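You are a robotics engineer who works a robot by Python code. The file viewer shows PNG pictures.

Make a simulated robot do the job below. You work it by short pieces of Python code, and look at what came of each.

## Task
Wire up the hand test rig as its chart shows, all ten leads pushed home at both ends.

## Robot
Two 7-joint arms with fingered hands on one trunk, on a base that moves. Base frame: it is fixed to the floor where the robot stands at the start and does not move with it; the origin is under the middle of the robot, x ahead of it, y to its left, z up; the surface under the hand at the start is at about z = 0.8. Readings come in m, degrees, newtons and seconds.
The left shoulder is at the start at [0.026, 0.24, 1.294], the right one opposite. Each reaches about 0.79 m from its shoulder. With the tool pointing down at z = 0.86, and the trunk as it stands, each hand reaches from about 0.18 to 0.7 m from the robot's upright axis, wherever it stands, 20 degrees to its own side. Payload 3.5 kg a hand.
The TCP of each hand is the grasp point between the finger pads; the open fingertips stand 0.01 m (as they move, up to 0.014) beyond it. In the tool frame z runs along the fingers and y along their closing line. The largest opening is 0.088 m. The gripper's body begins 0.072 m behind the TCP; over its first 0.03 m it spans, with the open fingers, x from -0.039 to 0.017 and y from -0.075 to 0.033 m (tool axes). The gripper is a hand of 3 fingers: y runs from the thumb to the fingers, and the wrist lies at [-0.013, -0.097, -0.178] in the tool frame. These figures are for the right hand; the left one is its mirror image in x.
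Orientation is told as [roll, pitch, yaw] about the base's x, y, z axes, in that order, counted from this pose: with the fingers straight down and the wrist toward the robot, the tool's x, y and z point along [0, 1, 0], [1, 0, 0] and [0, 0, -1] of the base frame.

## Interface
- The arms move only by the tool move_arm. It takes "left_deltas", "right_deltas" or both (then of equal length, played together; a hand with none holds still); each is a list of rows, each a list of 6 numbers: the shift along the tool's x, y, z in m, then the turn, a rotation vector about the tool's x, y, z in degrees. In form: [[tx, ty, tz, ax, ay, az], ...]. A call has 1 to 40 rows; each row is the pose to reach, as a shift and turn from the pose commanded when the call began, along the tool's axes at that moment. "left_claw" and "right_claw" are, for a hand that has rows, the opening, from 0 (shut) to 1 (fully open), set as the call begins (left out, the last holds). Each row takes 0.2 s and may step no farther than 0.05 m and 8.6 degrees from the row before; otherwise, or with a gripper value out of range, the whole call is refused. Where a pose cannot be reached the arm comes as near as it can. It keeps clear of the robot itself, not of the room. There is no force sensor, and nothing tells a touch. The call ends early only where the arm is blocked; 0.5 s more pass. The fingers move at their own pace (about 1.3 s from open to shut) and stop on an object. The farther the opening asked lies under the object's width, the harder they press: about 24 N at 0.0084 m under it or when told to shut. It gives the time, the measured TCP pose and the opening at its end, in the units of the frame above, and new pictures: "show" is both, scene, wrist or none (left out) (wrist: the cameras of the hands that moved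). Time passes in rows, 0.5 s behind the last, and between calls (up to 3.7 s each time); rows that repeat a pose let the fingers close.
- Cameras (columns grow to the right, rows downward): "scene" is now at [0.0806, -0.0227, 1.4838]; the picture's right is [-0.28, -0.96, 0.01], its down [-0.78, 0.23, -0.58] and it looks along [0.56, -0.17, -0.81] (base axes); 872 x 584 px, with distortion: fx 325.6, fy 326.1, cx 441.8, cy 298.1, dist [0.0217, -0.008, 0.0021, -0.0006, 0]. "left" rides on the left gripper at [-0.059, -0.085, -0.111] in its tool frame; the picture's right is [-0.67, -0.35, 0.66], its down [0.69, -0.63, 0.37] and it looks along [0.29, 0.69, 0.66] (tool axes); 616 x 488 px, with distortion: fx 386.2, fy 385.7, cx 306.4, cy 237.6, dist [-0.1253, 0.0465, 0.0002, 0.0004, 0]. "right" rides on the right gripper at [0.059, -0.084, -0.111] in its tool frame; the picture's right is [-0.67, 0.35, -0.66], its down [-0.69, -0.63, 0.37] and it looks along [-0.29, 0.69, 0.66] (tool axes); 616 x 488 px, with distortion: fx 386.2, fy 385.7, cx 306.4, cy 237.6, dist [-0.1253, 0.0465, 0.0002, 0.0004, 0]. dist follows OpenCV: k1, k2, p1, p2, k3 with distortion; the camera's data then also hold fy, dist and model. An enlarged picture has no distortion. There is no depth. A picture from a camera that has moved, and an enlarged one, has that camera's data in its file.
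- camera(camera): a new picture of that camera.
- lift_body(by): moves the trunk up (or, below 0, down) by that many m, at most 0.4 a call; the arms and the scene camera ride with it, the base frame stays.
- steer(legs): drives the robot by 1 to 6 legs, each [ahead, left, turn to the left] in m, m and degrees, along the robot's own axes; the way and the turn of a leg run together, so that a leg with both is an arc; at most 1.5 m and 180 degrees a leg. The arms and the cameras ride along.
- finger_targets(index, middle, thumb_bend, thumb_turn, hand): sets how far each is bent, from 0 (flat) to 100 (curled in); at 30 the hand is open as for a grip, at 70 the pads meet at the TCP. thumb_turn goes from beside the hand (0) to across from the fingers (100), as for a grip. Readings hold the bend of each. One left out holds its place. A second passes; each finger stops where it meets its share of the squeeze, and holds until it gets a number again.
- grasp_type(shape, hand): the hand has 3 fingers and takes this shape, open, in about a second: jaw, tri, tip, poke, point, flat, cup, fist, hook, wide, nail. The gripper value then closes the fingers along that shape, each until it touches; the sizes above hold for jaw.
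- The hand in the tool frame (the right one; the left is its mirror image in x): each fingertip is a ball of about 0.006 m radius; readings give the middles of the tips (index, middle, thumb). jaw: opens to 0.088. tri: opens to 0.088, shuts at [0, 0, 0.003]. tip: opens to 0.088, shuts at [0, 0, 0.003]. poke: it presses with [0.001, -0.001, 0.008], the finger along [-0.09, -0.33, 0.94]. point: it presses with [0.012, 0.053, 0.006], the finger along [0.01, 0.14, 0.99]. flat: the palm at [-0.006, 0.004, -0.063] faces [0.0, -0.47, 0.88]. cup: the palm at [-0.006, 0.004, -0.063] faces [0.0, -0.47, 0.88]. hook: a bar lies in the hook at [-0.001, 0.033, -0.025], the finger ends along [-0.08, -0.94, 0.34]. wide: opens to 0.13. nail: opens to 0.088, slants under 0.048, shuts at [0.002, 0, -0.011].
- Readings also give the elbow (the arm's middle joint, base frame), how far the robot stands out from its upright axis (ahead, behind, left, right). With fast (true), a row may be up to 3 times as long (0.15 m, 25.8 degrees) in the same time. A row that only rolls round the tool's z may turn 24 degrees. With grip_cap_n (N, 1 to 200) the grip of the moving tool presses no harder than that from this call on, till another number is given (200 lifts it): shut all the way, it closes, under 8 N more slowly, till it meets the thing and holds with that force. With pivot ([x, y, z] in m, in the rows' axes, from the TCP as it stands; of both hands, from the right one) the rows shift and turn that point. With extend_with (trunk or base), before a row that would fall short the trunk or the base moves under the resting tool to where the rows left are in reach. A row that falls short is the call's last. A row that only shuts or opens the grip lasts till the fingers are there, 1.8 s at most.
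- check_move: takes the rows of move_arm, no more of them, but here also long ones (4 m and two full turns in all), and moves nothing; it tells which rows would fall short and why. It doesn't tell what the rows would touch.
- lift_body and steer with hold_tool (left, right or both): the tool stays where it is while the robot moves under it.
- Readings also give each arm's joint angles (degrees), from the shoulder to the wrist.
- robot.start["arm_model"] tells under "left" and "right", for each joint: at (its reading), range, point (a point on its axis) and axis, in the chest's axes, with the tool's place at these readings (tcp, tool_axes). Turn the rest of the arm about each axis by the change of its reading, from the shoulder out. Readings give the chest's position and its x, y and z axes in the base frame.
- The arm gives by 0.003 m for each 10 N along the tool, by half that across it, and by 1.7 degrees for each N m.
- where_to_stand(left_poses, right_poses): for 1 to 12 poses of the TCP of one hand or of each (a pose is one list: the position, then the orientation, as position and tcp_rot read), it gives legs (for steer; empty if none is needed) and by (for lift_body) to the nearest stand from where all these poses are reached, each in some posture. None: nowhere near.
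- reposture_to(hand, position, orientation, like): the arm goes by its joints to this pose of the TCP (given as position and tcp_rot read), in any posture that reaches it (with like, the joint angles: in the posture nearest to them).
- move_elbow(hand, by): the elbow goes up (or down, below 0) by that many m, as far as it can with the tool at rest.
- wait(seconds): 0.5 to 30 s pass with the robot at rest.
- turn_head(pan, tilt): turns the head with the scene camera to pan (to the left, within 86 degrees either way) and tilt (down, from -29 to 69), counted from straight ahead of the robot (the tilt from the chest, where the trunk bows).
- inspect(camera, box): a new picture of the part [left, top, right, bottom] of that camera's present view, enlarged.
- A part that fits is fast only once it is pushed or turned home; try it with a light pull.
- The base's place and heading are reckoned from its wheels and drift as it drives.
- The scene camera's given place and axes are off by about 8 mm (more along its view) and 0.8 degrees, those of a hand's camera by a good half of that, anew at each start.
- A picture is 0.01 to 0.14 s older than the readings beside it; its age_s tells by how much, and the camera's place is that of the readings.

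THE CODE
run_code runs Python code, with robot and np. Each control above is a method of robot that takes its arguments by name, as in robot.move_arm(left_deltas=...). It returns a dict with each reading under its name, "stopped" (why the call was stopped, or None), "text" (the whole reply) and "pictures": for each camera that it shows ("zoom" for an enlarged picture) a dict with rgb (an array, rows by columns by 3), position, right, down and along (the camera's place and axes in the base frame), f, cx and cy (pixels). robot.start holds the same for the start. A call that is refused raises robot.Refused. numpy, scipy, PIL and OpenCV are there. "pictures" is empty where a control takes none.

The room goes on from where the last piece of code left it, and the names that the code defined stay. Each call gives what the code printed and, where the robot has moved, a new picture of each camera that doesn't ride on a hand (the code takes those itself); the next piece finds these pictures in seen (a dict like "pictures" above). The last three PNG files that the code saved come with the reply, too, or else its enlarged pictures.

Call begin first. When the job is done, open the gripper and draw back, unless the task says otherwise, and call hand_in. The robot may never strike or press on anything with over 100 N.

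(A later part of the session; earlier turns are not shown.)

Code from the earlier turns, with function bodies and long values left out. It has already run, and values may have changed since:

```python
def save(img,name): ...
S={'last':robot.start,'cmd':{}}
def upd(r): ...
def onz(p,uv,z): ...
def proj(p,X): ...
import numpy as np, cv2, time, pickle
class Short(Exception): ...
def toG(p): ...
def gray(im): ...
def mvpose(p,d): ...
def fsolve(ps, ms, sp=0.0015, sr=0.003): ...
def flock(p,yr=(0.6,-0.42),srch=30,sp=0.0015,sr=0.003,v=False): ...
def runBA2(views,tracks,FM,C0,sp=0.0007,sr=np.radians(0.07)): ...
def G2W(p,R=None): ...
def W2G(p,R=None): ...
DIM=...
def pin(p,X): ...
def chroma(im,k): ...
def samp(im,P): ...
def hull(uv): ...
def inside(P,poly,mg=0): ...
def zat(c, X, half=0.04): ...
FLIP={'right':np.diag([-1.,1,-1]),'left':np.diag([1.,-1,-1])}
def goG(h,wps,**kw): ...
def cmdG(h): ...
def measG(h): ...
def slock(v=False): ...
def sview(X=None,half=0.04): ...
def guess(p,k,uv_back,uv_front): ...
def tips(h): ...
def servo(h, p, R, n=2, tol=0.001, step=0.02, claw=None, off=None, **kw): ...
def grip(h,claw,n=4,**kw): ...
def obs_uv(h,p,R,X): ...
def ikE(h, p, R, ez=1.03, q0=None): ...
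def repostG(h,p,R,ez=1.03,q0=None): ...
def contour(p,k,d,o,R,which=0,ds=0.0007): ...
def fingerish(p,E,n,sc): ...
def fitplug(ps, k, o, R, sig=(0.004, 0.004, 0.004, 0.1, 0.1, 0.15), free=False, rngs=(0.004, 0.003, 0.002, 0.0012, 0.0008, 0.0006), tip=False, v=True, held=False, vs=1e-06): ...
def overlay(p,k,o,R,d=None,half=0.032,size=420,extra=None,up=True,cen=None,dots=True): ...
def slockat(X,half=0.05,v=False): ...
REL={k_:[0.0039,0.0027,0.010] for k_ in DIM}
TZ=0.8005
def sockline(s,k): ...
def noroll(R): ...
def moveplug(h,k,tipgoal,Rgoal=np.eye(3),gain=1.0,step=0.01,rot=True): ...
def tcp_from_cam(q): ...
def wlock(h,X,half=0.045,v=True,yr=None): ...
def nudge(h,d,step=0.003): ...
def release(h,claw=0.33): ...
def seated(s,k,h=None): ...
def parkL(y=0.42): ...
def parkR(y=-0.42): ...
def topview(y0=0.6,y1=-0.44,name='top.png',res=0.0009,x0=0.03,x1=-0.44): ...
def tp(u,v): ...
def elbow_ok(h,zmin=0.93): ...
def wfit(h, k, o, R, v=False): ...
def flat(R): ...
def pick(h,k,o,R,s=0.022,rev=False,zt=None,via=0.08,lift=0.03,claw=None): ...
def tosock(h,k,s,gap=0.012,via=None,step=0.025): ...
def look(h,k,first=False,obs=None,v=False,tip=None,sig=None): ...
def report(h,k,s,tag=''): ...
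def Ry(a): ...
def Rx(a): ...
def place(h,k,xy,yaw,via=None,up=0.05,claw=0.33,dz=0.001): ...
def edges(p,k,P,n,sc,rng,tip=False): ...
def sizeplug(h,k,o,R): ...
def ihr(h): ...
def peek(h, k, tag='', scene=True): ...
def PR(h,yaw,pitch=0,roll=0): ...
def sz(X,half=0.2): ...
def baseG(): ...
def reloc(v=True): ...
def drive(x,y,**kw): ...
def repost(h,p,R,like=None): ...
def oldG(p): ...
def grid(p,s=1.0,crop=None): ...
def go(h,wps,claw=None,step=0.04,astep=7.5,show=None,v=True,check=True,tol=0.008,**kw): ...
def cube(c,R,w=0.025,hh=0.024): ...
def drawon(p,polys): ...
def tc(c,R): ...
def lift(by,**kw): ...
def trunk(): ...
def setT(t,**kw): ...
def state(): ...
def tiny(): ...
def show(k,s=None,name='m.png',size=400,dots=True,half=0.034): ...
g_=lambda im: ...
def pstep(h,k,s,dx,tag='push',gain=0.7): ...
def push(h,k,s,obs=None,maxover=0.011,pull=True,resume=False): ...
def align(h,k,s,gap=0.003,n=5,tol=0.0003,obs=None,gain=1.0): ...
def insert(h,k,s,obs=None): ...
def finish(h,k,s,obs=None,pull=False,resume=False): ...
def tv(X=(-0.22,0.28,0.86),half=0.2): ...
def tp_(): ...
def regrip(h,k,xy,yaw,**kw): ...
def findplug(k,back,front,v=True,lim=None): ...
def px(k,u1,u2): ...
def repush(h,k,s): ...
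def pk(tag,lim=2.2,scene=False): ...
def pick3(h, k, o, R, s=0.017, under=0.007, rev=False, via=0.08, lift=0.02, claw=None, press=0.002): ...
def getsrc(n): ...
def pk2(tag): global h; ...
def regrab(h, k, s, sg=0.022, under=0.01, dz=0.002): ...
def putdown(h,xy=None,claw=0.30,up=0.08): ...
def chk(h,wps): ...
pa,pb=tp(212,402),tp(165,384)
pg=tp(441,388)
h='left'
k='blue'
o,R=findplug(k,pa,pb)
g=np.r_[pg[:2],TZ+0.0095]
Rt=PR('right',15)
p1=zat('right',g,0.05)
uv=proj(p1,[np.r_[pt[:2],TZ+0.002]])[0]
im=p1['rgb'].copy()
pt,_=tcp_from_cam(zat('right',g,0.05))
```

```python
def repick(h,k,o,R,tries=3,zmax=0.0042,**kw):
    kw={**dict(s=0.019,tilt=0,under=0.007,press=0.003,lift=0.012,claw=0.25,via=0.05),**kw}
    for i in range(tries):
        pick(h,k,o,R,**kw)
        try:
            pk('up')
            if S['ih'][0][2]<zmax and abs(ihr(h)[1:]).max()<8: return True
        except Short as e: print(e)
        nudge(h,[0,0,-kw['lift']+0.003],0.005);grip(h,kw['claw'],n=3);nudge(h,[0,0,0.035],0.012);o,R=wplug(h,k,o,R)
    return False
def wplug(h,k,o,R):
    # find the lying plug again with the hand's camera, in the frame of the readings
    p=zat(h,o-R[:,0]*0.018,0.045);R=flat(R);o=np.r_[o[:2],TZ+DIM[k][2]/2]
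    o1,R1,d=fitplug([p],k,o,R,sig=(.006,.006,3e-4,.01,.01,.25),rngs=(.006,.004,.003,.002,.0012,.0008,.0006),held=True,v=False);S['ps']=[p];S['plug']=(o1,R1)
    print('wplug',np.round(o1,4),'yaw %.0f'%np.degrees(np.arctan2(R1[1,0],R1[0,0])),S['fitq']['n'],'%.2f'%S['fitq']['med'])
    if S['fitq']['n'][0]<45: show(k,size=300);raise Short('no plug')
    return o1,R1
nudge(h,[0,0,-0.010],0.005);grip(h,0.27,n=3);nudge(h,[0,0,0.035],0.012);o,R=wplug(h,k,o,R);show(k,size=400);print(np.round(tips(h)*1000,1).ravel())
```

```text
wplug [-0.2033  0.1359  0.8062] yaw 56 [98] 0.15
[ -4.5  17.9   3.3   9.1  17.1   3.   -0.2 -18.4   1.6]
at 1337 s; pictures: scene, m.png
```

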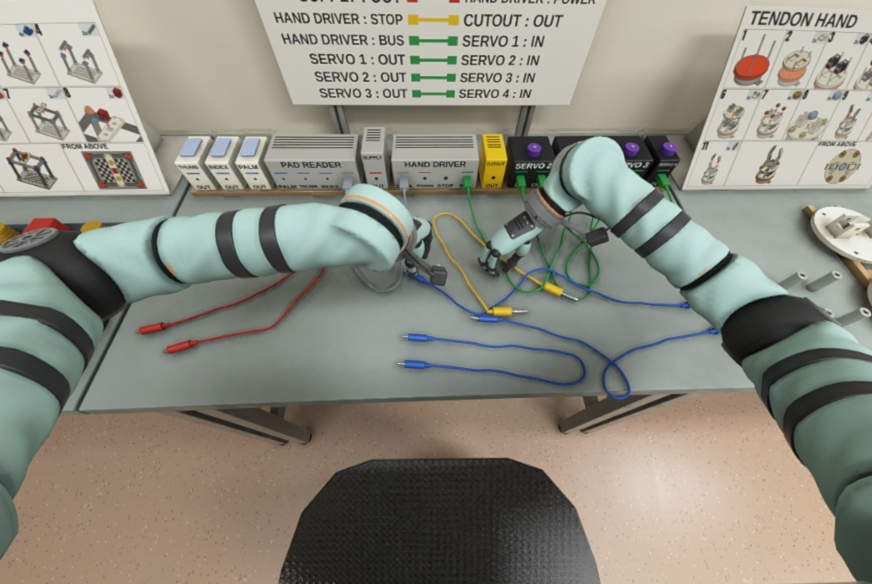

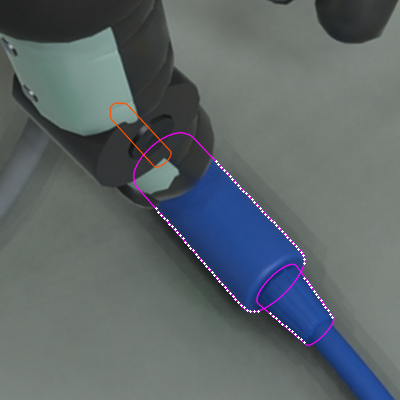

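```python
ok=repick(h,k,o,R,s=0.018)
if ok:
    goG(h,[(np.array([-0.215,0.19,0.832]),PR(h,70),0.015),(np.array([-0.215,0.33,0.825]),PR(h,80),0.02)],v=False);pk('a')
_=topview(0.5,-0.3,res=0.0008)
```

```text
pick n 79 wrist-scene [0.3 1.4 0.2] move [ -1.2   3.5 -16.7]
pick n 99 wrist-scene [-0.7  1.   0.3] move [ 0.6 -0.8 -4.9]
grip z 0.8091 w 0.0093 0.0087 [[-6.1, 9.6, 2.5], [9.5, 8.8, 3.5], [-0.4, -10.1, 1.8]]
up t1344 z0.82 | x 18.3 y -0.7 z 3.4 [-1.3 -0.8] [70] [ -6  10   2  10   9   4   0 -10   2]
a t1347 z0.83 | x 18.1 y -0.8 z 4.8 [-1.8  2.3] [72] [ -5   9   4   9   9   4   0 -11   2]
at 1349 s; pictures: scene, top.png
```

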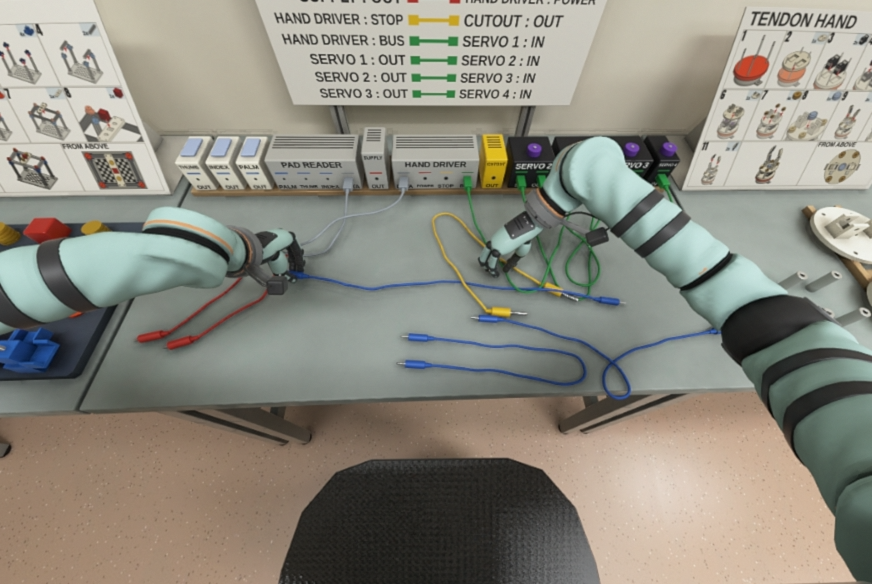

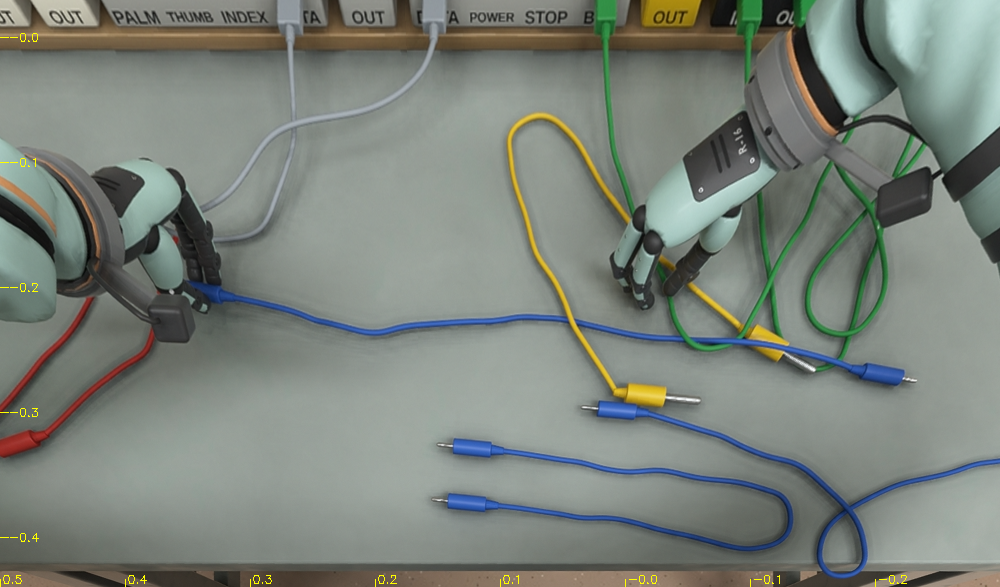

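```python
nudge(h,[-0.015,0,0.025],0.012);pk('a')
X=measG(h)[0];p1=zat(h,X+[0.02,0.01,-0.02],0.09);p2=sview(X+[0.03,0,-0.02],0.08);save(np.hstack([p1['rgb'],cv2.resize(p2['rgb'],(729,488))]),'m.png')
```

```text
a t1350 z0.85 | x 18.4 y -1.2 z 5.5 [-2.1  2.3] [71] [ -5   9   4   9   9   4   0 -11   2]
at 1352 s; pictures: scene, m.png
```

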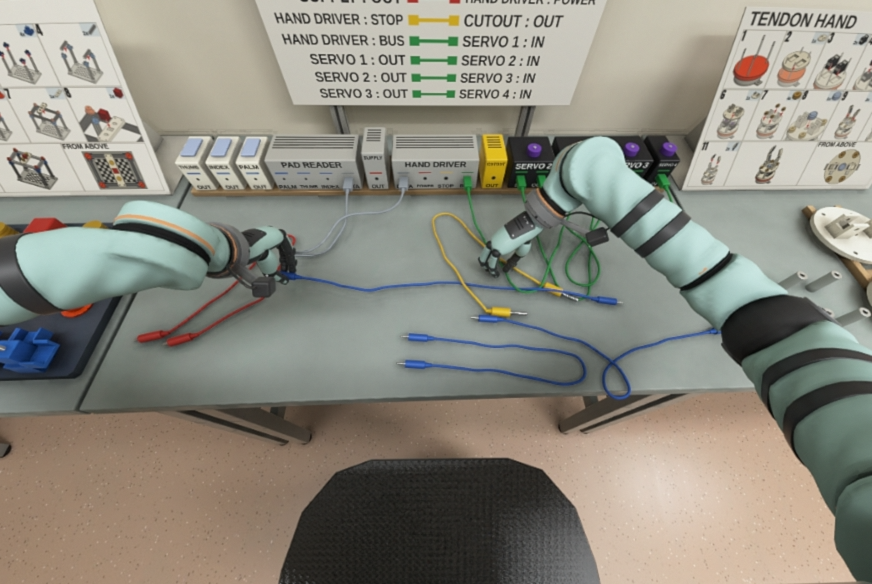

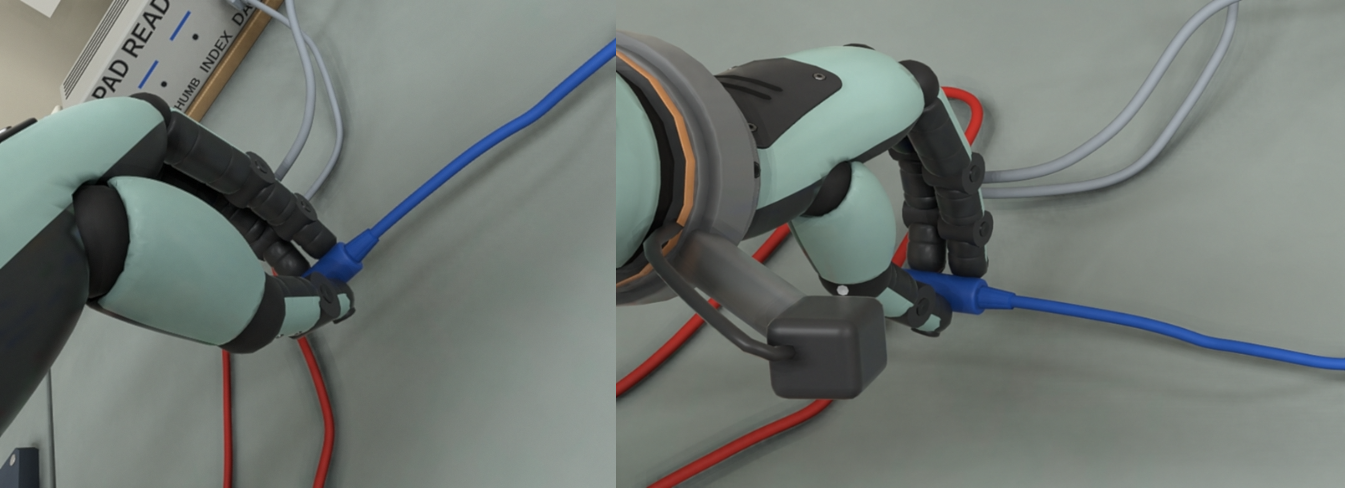

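```python
goG(h,[(np.array([-0.22,0.45,0.835]),PR(h,82),0.02),(np.array([-0.20,0.555,0.825]),PR(h,80),0.02)],v=False)
try: pk('a')
except Short as e: print(e)
_=topview(0.6,-0.2,res=0.0008)
```

```text
a t1356 z0.83 | x 18.2 y -1.1 z 6.0 [-2.6  3. ] [70] [ -5  10   3   9   9   4   0 -11   2]
at 1356 s; pictures: scene, top.png
```

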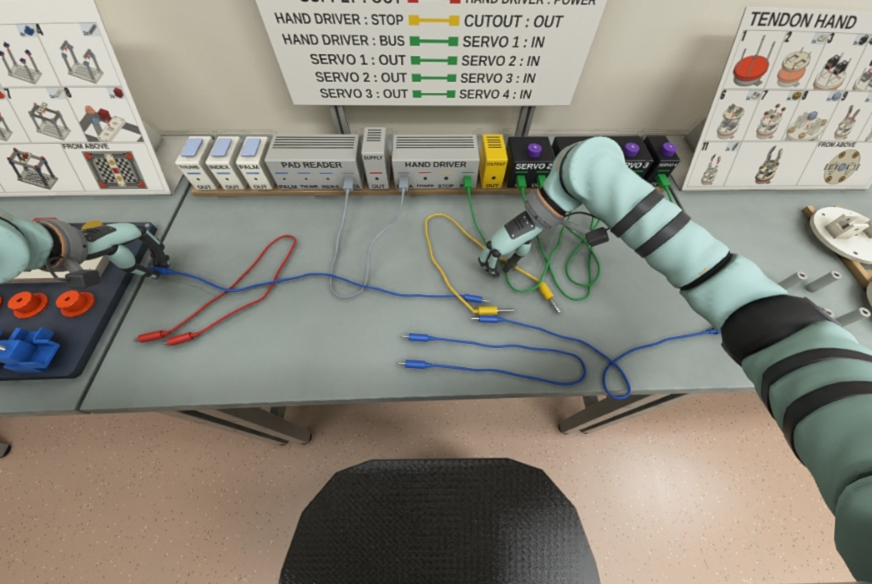

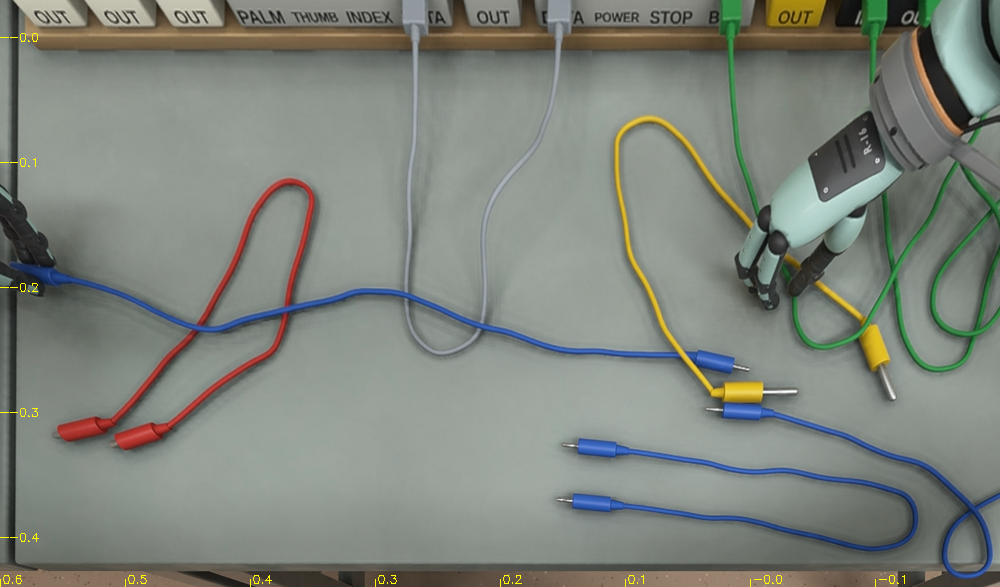

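```python
goG(h,[(np.array([-0.175,0.535,0.822]),PR(h,55),0.02)],v=False);putdown(h,up=0.12,claw=0.27)
goG(h,[(np.array([-0.2,0.48,1.05]),PR(h,30))],v=False)
grip('right',0.2,n=2);nudge('right',[0,0,0.07],0.015);goG('right',[(np.array([-0.17,-0.25,1.0]),PR('right',-20))],v=False)
drive(-0.70,0.03);reloc(False)
_=topview(0.2,-0.25,res=0.0005,x0=0.0,x1=-0.38)
```

```text
base [-0.697  0.032 -1.096]
at 1370 s; pictures: scene, top.png
```

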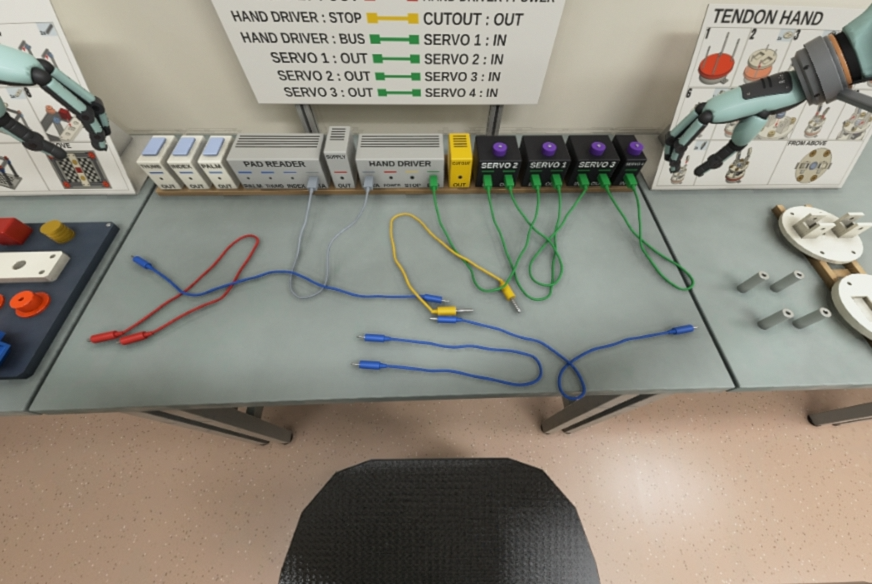

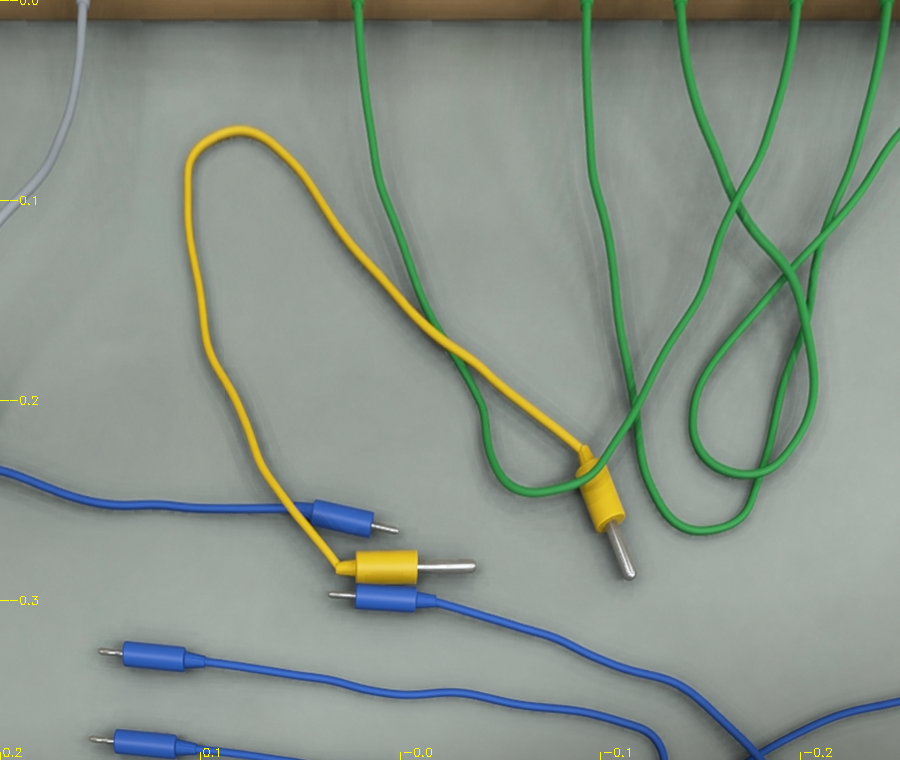

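```python
h='left';k='yellow';pg=tp(545,420);Rt=PR(h,50);g=np.r_[pg[:2],TZ+0.009]
drive(-0.69,-0.10);setT(-0.21);reloc(False)
goG(h,[(np.array([-0.2,0.0,0.96]),Rt),(g+[0,0,0.03],Rt,0.02)],claw=0.2,v=False);elbow_ok(h)
def markz(h,zc_=0.005,half=0.05):
    X=measG(h)[0];p1=zat(h,np.r_[X[:2],TZ+0.01],half);pt,_=tcp_from_cam(p1);uv=proj(p1,[np.r_[pt[:2],TZ+zc_]])[0];im=p1['rgb'].copy();cv2.circle(im,tuple(int(v) for v in uv),5,(255,0,255),2);return im,pt
im,pt=markz(h);save(im,'m.png');state()
```

```text
base [-0.692 -0.102 -1.063]
trunk -0.210 base [-0.693 -0.1   -1.073] l [-0.212 -0.071  0.839] ez 0.98 J [71, 49, -57, 122, 74, -86, 71] r [-0.166 -0.448  0.957] ez 1.06 J [59, 78, -25, 88, 143, -100, -17]
at 1378 s; pictures: scene, m.png
```

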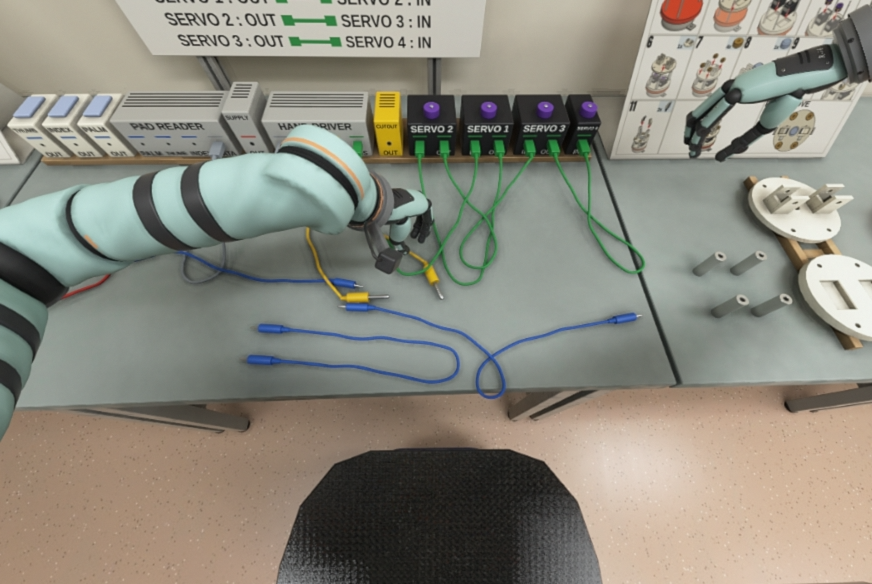

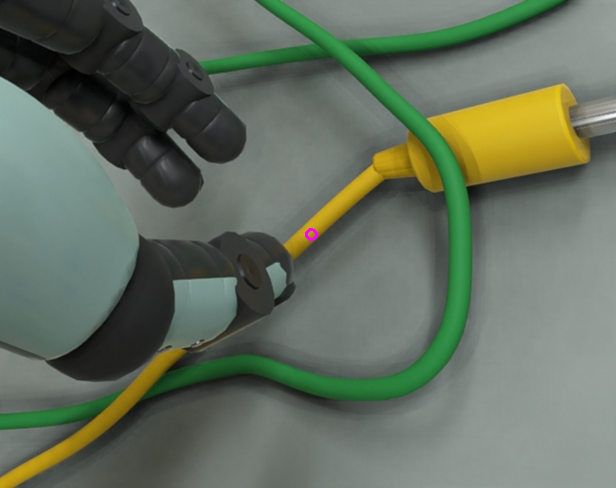

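```python
nudge(h,[0,0,TZ+0.0075-pt[2]],0.006);r=grip(h,0.0,n=6);print(np.round(tips(h)*1000,1).ravel())
nudge(h,[0,0,0.008],0.004);i1,_=markz(h)
pc,Rc=cmdG(h);goG(h,[(pc+[0.02,0.03,0.008],Rc,0.008),(pc+[0.04,0.075,0.012],PR(h,65),0.01)],v=False);i2,_=markz(h,half=0.07)
save(np.hstack([i1,i2]),'m.png')
```

```text
[-5.2 -1.3  1.6  9.6 -1.9  3.2  1.6 -4.6  1.7]
at 1386 s; pictures: scene, m.png
```

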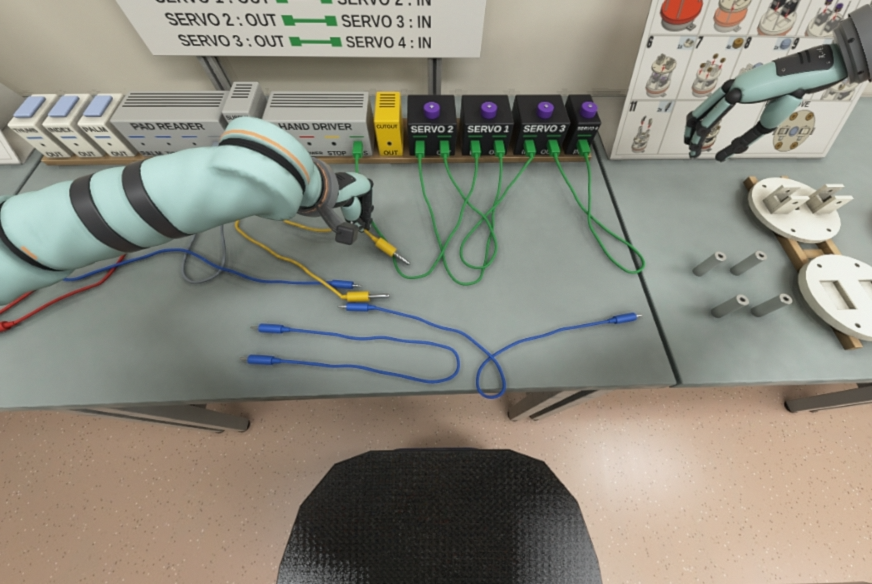

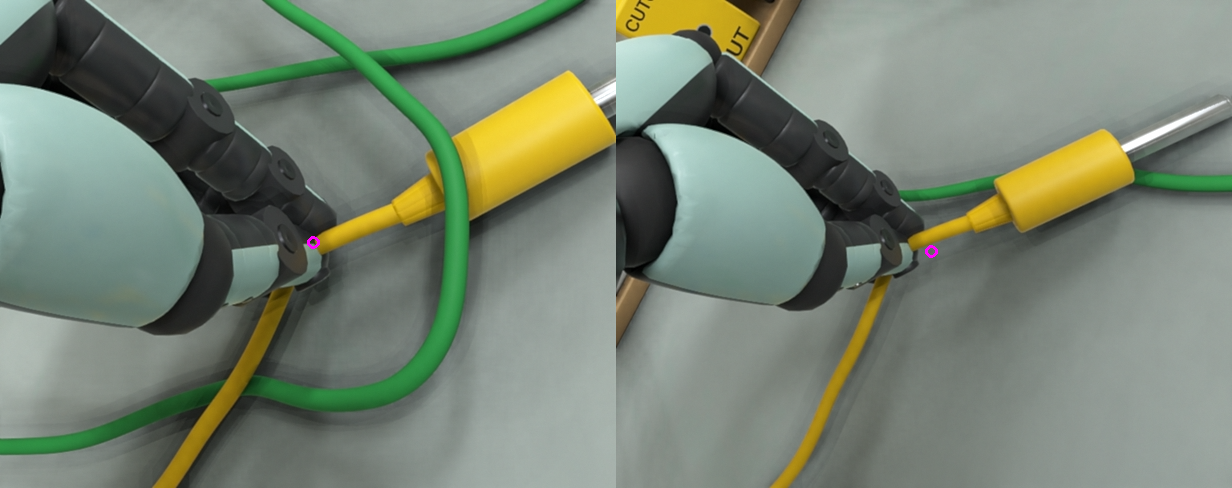

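```python
z_=cmdG(h)[0][2]
goG(h,[(np.array([-0.125,0.035,z_]),PR(h,60),0.012),(np.array([-0.12,0.075,z_]),PR(h,85),0.012),(np.array([-0.15,0.10,z_-0.004]),PR(h,105),0.012),(np.array([-0.18,0.112,z_-0.01]),PR(h,115),0.012)],v=False)
grip(h,0.2,n=3);nudge(h,[0,0,0.06],0.015);goG(h,[(np.array([-0.2,0.25,1.0]),PR(h,45))],v=False)
drive(-0.675,0.03);setT(-0.245);reloc(False);state()
_=topview(0.3,-0.15,res=0.0006,x0=0.0,x1=-0.38)
```

```text
base [-0.674  0.035 -1.273]
trunk -0.245 base [-0.674  0.033 -1.453] l [-0.181  0.385  0.963] ez 1.08 J [17, 102, 16, 107, 139, -78, 2] r [-0.148 -0.315  0.923] ez 1.02 J [60, 83, -23, 92, 146, -98, -16]
at 1403 s; pictures: scene, top.png
```

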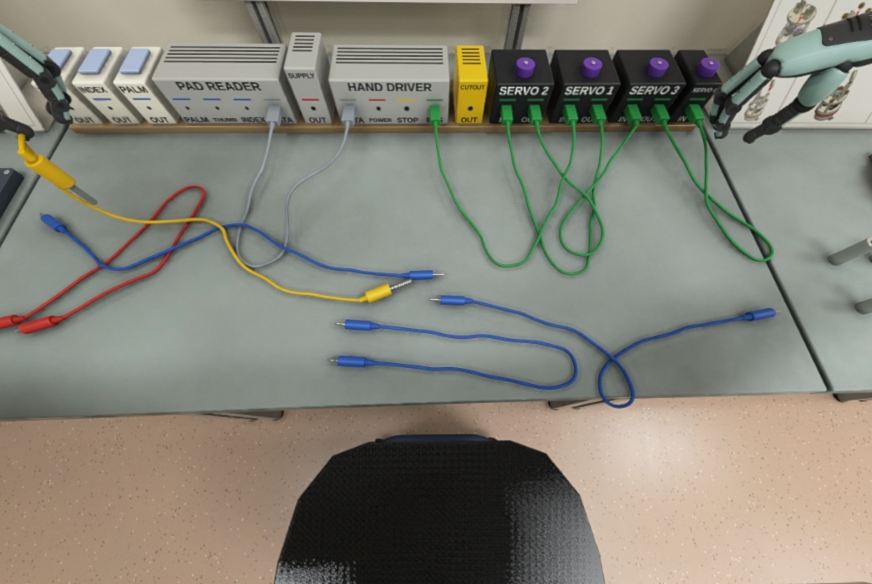

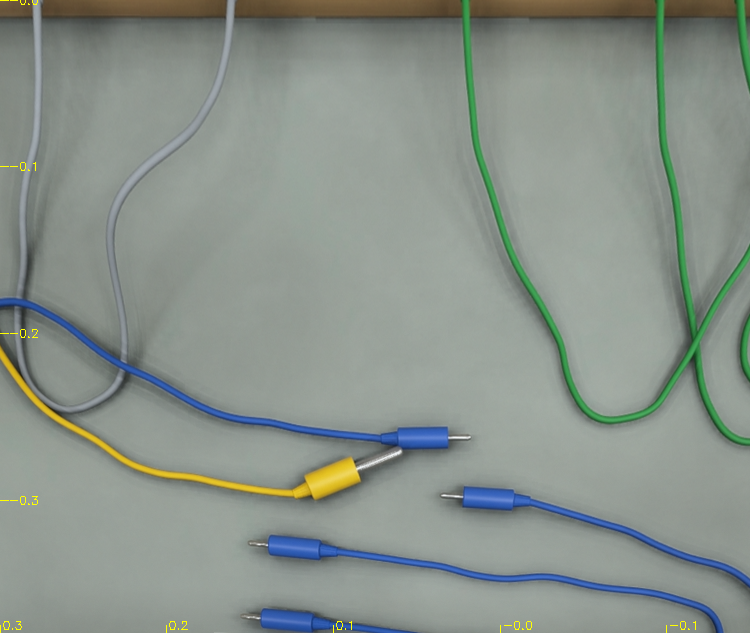

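```python
X=measG(h)[0];p1=zat(h,X+[0,0,-0.02],0.07);upd(robot.turn_head(pan=25,tilt=45));p2=zat('scene',X+[0,0,-0.03],0.08);upd(robot.turn_head(pan=0,tilt=50));save(np.hstack([p1['rgb'],cv2.resize(p2['rgb'],(729,488))]),'m.png');print(np.round(tips(h)*1000,1).ravel())
```

```text
[ -5.6  14.3   3.2   8.9  15.6   3.2   0.3 -15.6   2. ]
at 1405 s; pictures: scene, m.png
```

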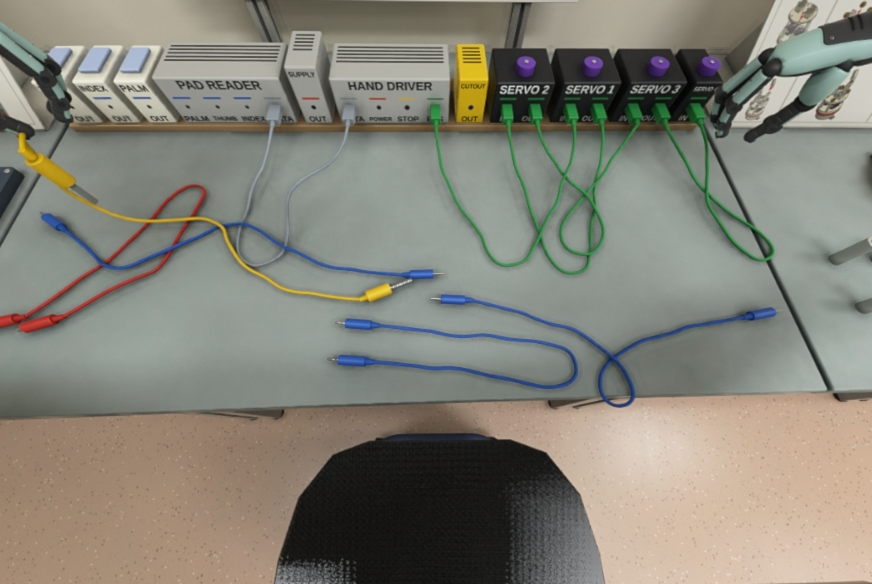

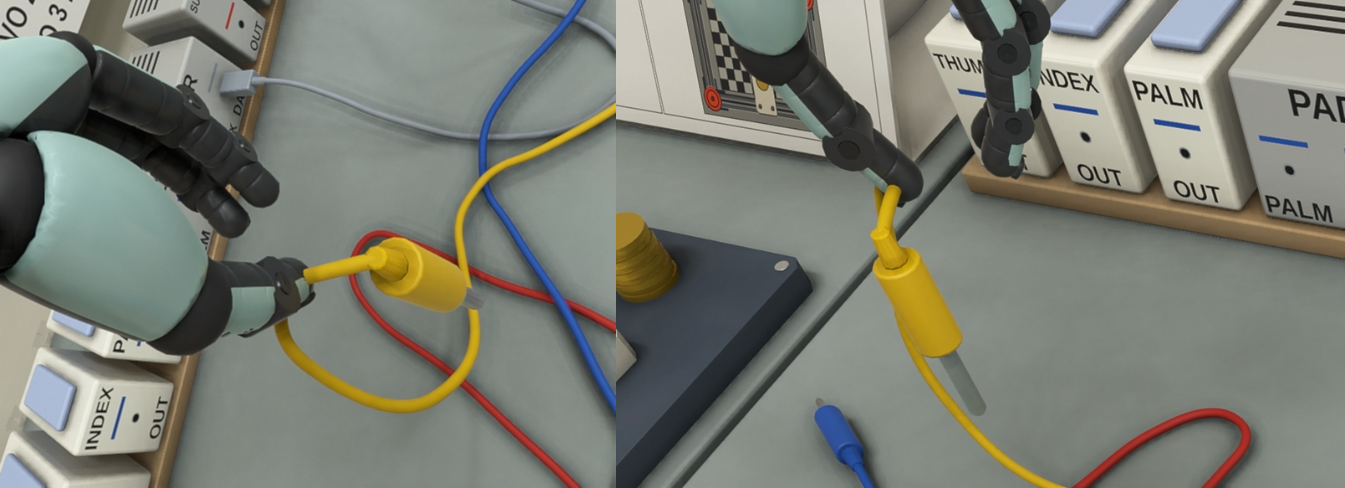

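```python
goG('right',[(np.array([-0.17,-0.33,0.98]),PR('right',-20))],v=False)
goG(h,[(np.array([-0.16,0.2,0.95]),PR(h,55),0.02),(np.array([-0.115,0.045,0.915]),PR(h,70),0.015)],v=False);robot.wait(seconds=1.0)
goG(h,[(np.array([-0.125,0.055,0.885]),PR(h,72),0.008),(np.array([-0.155,0.085,0.85]),PR(h,78),0.008),(np.array([-0.175,0.105,0.813]),PR(h,80),0.008)],v=False)
i1,pt=markz(h);grip(h,0.55,n=4);i2,pt=markz(h,half=0.07);save(np.hstack([i1,i2]),'m.png')
```

```text
at 1420 s; pictures: scene, m.png
```

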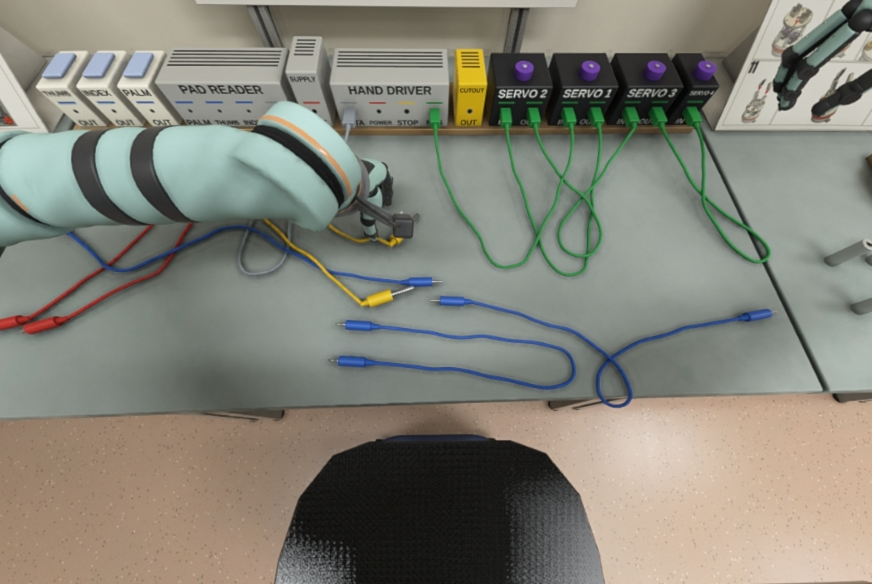

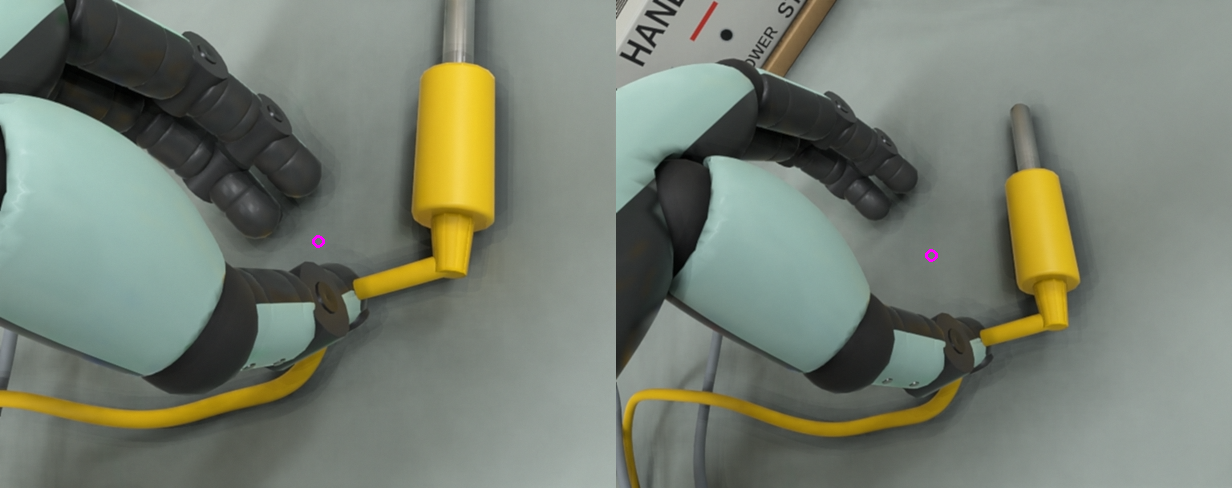

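```python
goG('left',[(np.array([-0.175,0.12,0.91]),PR('left',70),0.012),(np.array([-0.17,0.36,0.96]),PR('left',40),0.02)],claw=0.4,v=False)
h='right';k='yellow'
f_=sview();save(f_['rgb'],'m.png');state()
```

```text
trunk -0.245 base [-0.674  0.033 -1.453] l [-0.168  0.358  0.961] ez 1.10 J [51, 104, -22, 108, 141, -73, -4] r [-0.168 -0.329  0.979] ez 1.05 J [62, 89, -21, 92, 154, -103, -14]
at 1426 s; pictures: scene, m.png
```

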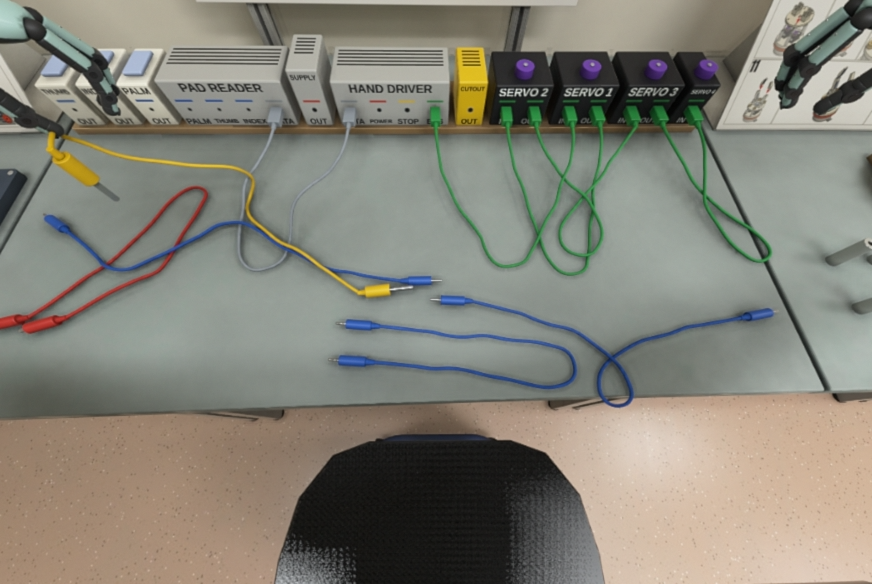

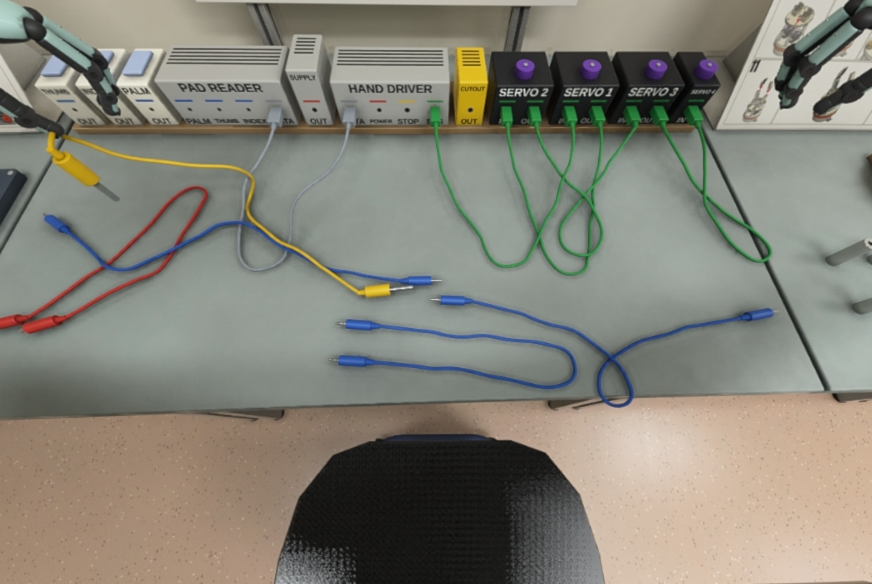

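```python
pa,pb=onz(f_,(366,292),0.807),onz(f_,(389,290),0.807)
setT(-0.17,hold_tool='left');drive(-0.70,0.12,hold_tool='left');reloc(False)
o,R=findplug(k,pa,pb,lim=0.9)
Rt=flat(R)@FLIP[h];g=o-R[:,0]*0.019
goG(h,[(np.array([-0.22,-0.05,0.97]),PR(h,-50)),(g+[0,0,0.075],Rt)],claw=0.25,v=False);elbow_ok(h)
o,R,d=sizeplug(h,k,o,R);print(np.round(np.array(d)*1000,2),S['fitq'],REL);state()
```

```text
base [-0.701  0.116 -0.853]
find yellow [-0.2831  0.0864  0.8077] yaw -85 pitch 0.7  {0: 333} [137] med 0.27
wlock right 89 [-0.5 -0.6  1.3 -0.1  1.9  1.6] res 0.03 tcp shift [-0.6 -0.5  1.2]
fit yellow n [99, 219] o [-0.2835  0.0857  0.8085] rpy [ -0.   -0.7 -84.7] sd [0.55 0.61 0.89] med 0.10 dims [30.58 14.64 14.64 28.53  6.3   6.3   3.74  2.53 10.  ] voff [-0.1 -0.2  0.2  0.1]
[30.58 14.64 14.64 28.53  6.3   6.3   3.74  2.53 10.  ] {'n': [99, 219], 'sd': array([0.0006, 0.0006, 0.0009]), 'med': np.float64(0.1018587682712844)} {'green': [0.0039, 0.0027, 0.01], 'gray': [0.0039, 0.0027, 0.01], 'blue': [0.0039, 0.0027, 0.01], 'red': [0.0038, 0.0026, 0.01], 'yellow': [0.0039, 0.0027, 0.01]}
trunk -0.171 base [-0.699  0.113 -0.904] l [-0.167  0.357  0.959] ez 1.09 J [58, 76, -37, 106, 113, -74, 12] r [-0.285  0.106  0.882] ez 1.05 J [81, 34, -72, 126, 82, -123, 139]
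at 1436 s; pictures: scene, m.png
```

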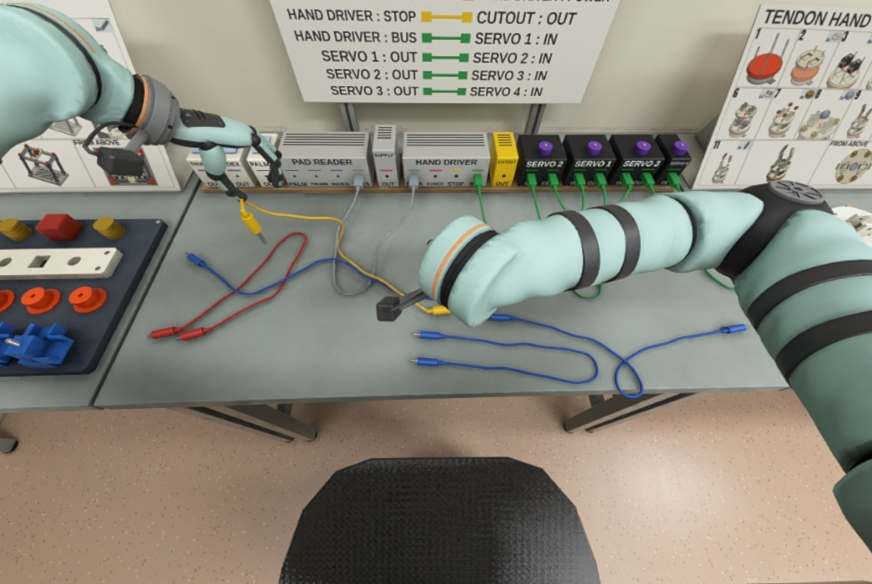

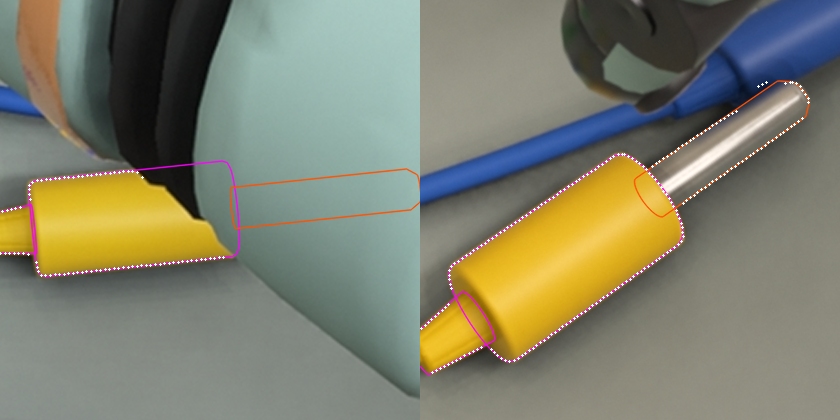

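```python
DIM['yellow']=[0.0303,0.0146,0.0146,0.029,0.00635,0.00635]
o[2]=TZ+0.0073;R=flat(R);g=o-R[:,0]*0.017;g[2]=TZ+0.0135
goG(h,[(g+[0,0,0.02],Rt,0.015)],v=False);o1,R1,pt,_=wfit(h,k,o,R);g1=o1-R[:,0]*0.017;g1[2]=g[2]
nudge(h,g1-pt,0.006);nudge(h,-R[:,1]*0.013,0.004);nudge(h,R[:,1]*0.003+[0,0,0.03],0.01)
o,R=wplug(h,k,o1-R[:,1]*0.009,R);im,_=markz(h,0.007,0.045);save(im,'m.png')
```

```text
wplug [-0.2923  0.086   0.8079] yaw -89 [102] 0.17
at 1442 s; pictures: scene, m.png
```

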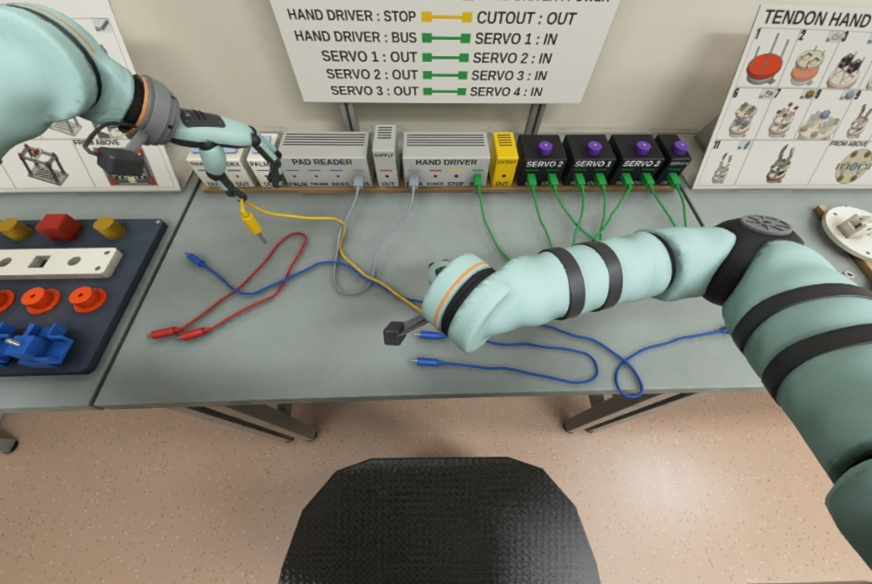

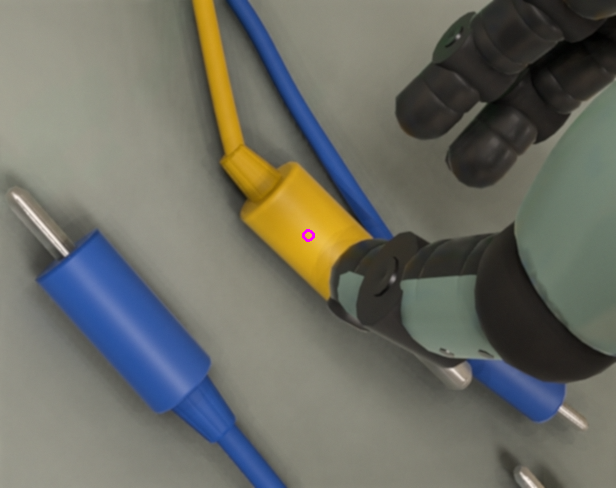

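```python
def pick_side(h,k,o,R,s=0.019,off=-0.006,claw=0.25,under=0.007,press=0.003,lift=0.012):
    R=flat(R);Rt=R@FLIP[h];g=o-R[:,0]*s;g[2]=TZ+0.0088;n_=R[:,1]
    goG(h,[(g+[0,0,0.022],Rt,0.02)],claw=claw,v=False)
    o1,R1,pt,_=wfit(h,k,o,R);g1=o1-R[:,0]*s;g1[2]=g[2]+(o1[2]-o[2]);nudge(h,g1+n_*off+[0,0,0.012]-pt,0.006)
    o1,R1,pt,_=wfit(h,k,o,R);g1=o1-R[:,0]*s;g1[2]=g[2]+(o1[2]-o[2]);nudge(h,g1+n_*off+[0,0,0.0005]-pt,0.003)
    nudge(h,-n_*off*1.0,0.003)
    o2,R2,pt,_=wfit(h,k,o1,R);g1=o2-R[:,0]*s;d=g1-pt;d[2]=0;print('side',np.round(d*1000,1),S['fitq']['n'])
    if np.linalg.norm(d)<0.005: nudge(h,d,0.003)
    nudge(h,[0,0,-press],0.003);grip(h,max(0,(DIM[k][1]-under)/0.089),n=6);S['ih']=(Rt.T@(R[:,0]*s+[0,0,-0.0022]),Rt.T@R)
    nudge(h,[0,0,lift],0.008)
pick_side(h,k,o,R,s=0.019);pk('up');show(k,size=400)
```

```text
side [-0.7  0.5  0. ] [93]
up t1449 z0.82 | x -19.0 y -1.1 z 1.4 [1.9 2.6] [73] [  5  10   4  -9  12   4   0 -11   3]
at 1449 s; pictures: scene, m.png
```

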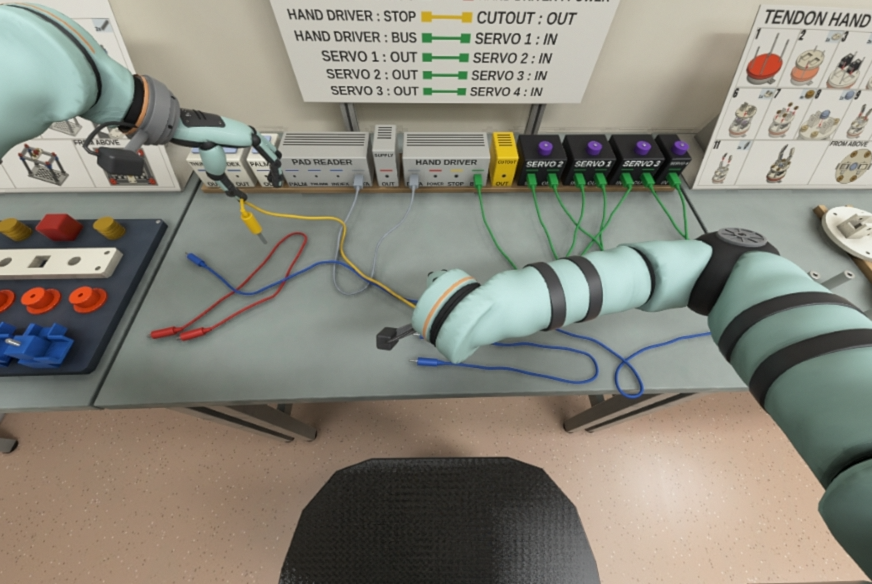

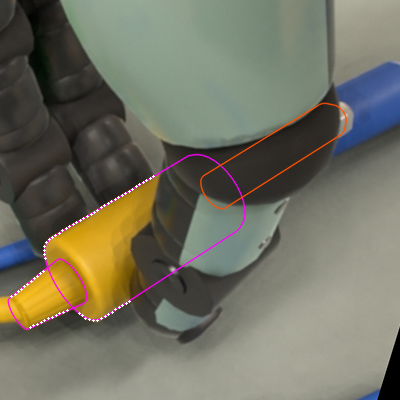

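```python
nudge(h,[0,0,0.022],0.012)
goG(h,[(np.array([-0.22,0.09,0.85]),PR(h,-45),0.015),(np.array([-0.15,0.085,0.835]),PR(h,-3),0.015)],v=False);pk('a')
putdown(h,claw=0.3,up=0.075)
setT(-0.25,hold_tool='both');drive(-0.662,0.115,hold_tool='both');reloc(False);state()
X=measG(h)[0];o,R=findplug(k,[X[0]-0.011,X[1],0.807],[X[0]+0.019,X[1],0.807],lim=0.6);show(k,size=300)
```

```text
a t1454 z0.83 | x -19.5 y -1.2 z 1.6 [2.6 2.3] [70] [  6  11   3 -10  12   3   0 -12   4]
base [-0.662  0.118 -1.304]
trunk -0.248 base [-0.664  0.118 -1.332] l [-0.168  0.357  0.958] ez 1.07 J [66, 93, -28, 119, 128, -77, 20] r [-0.151  0.086  0.874] ez 1.10 J [110, 57, -86, 103, 131, -54, -14]
find yellow [-0.1322  0.0868  0.8078] yaw -3 pitch 1.2  {0: 280} [126] med 0.30
at 1465 s; pictures: scene, m.png
```

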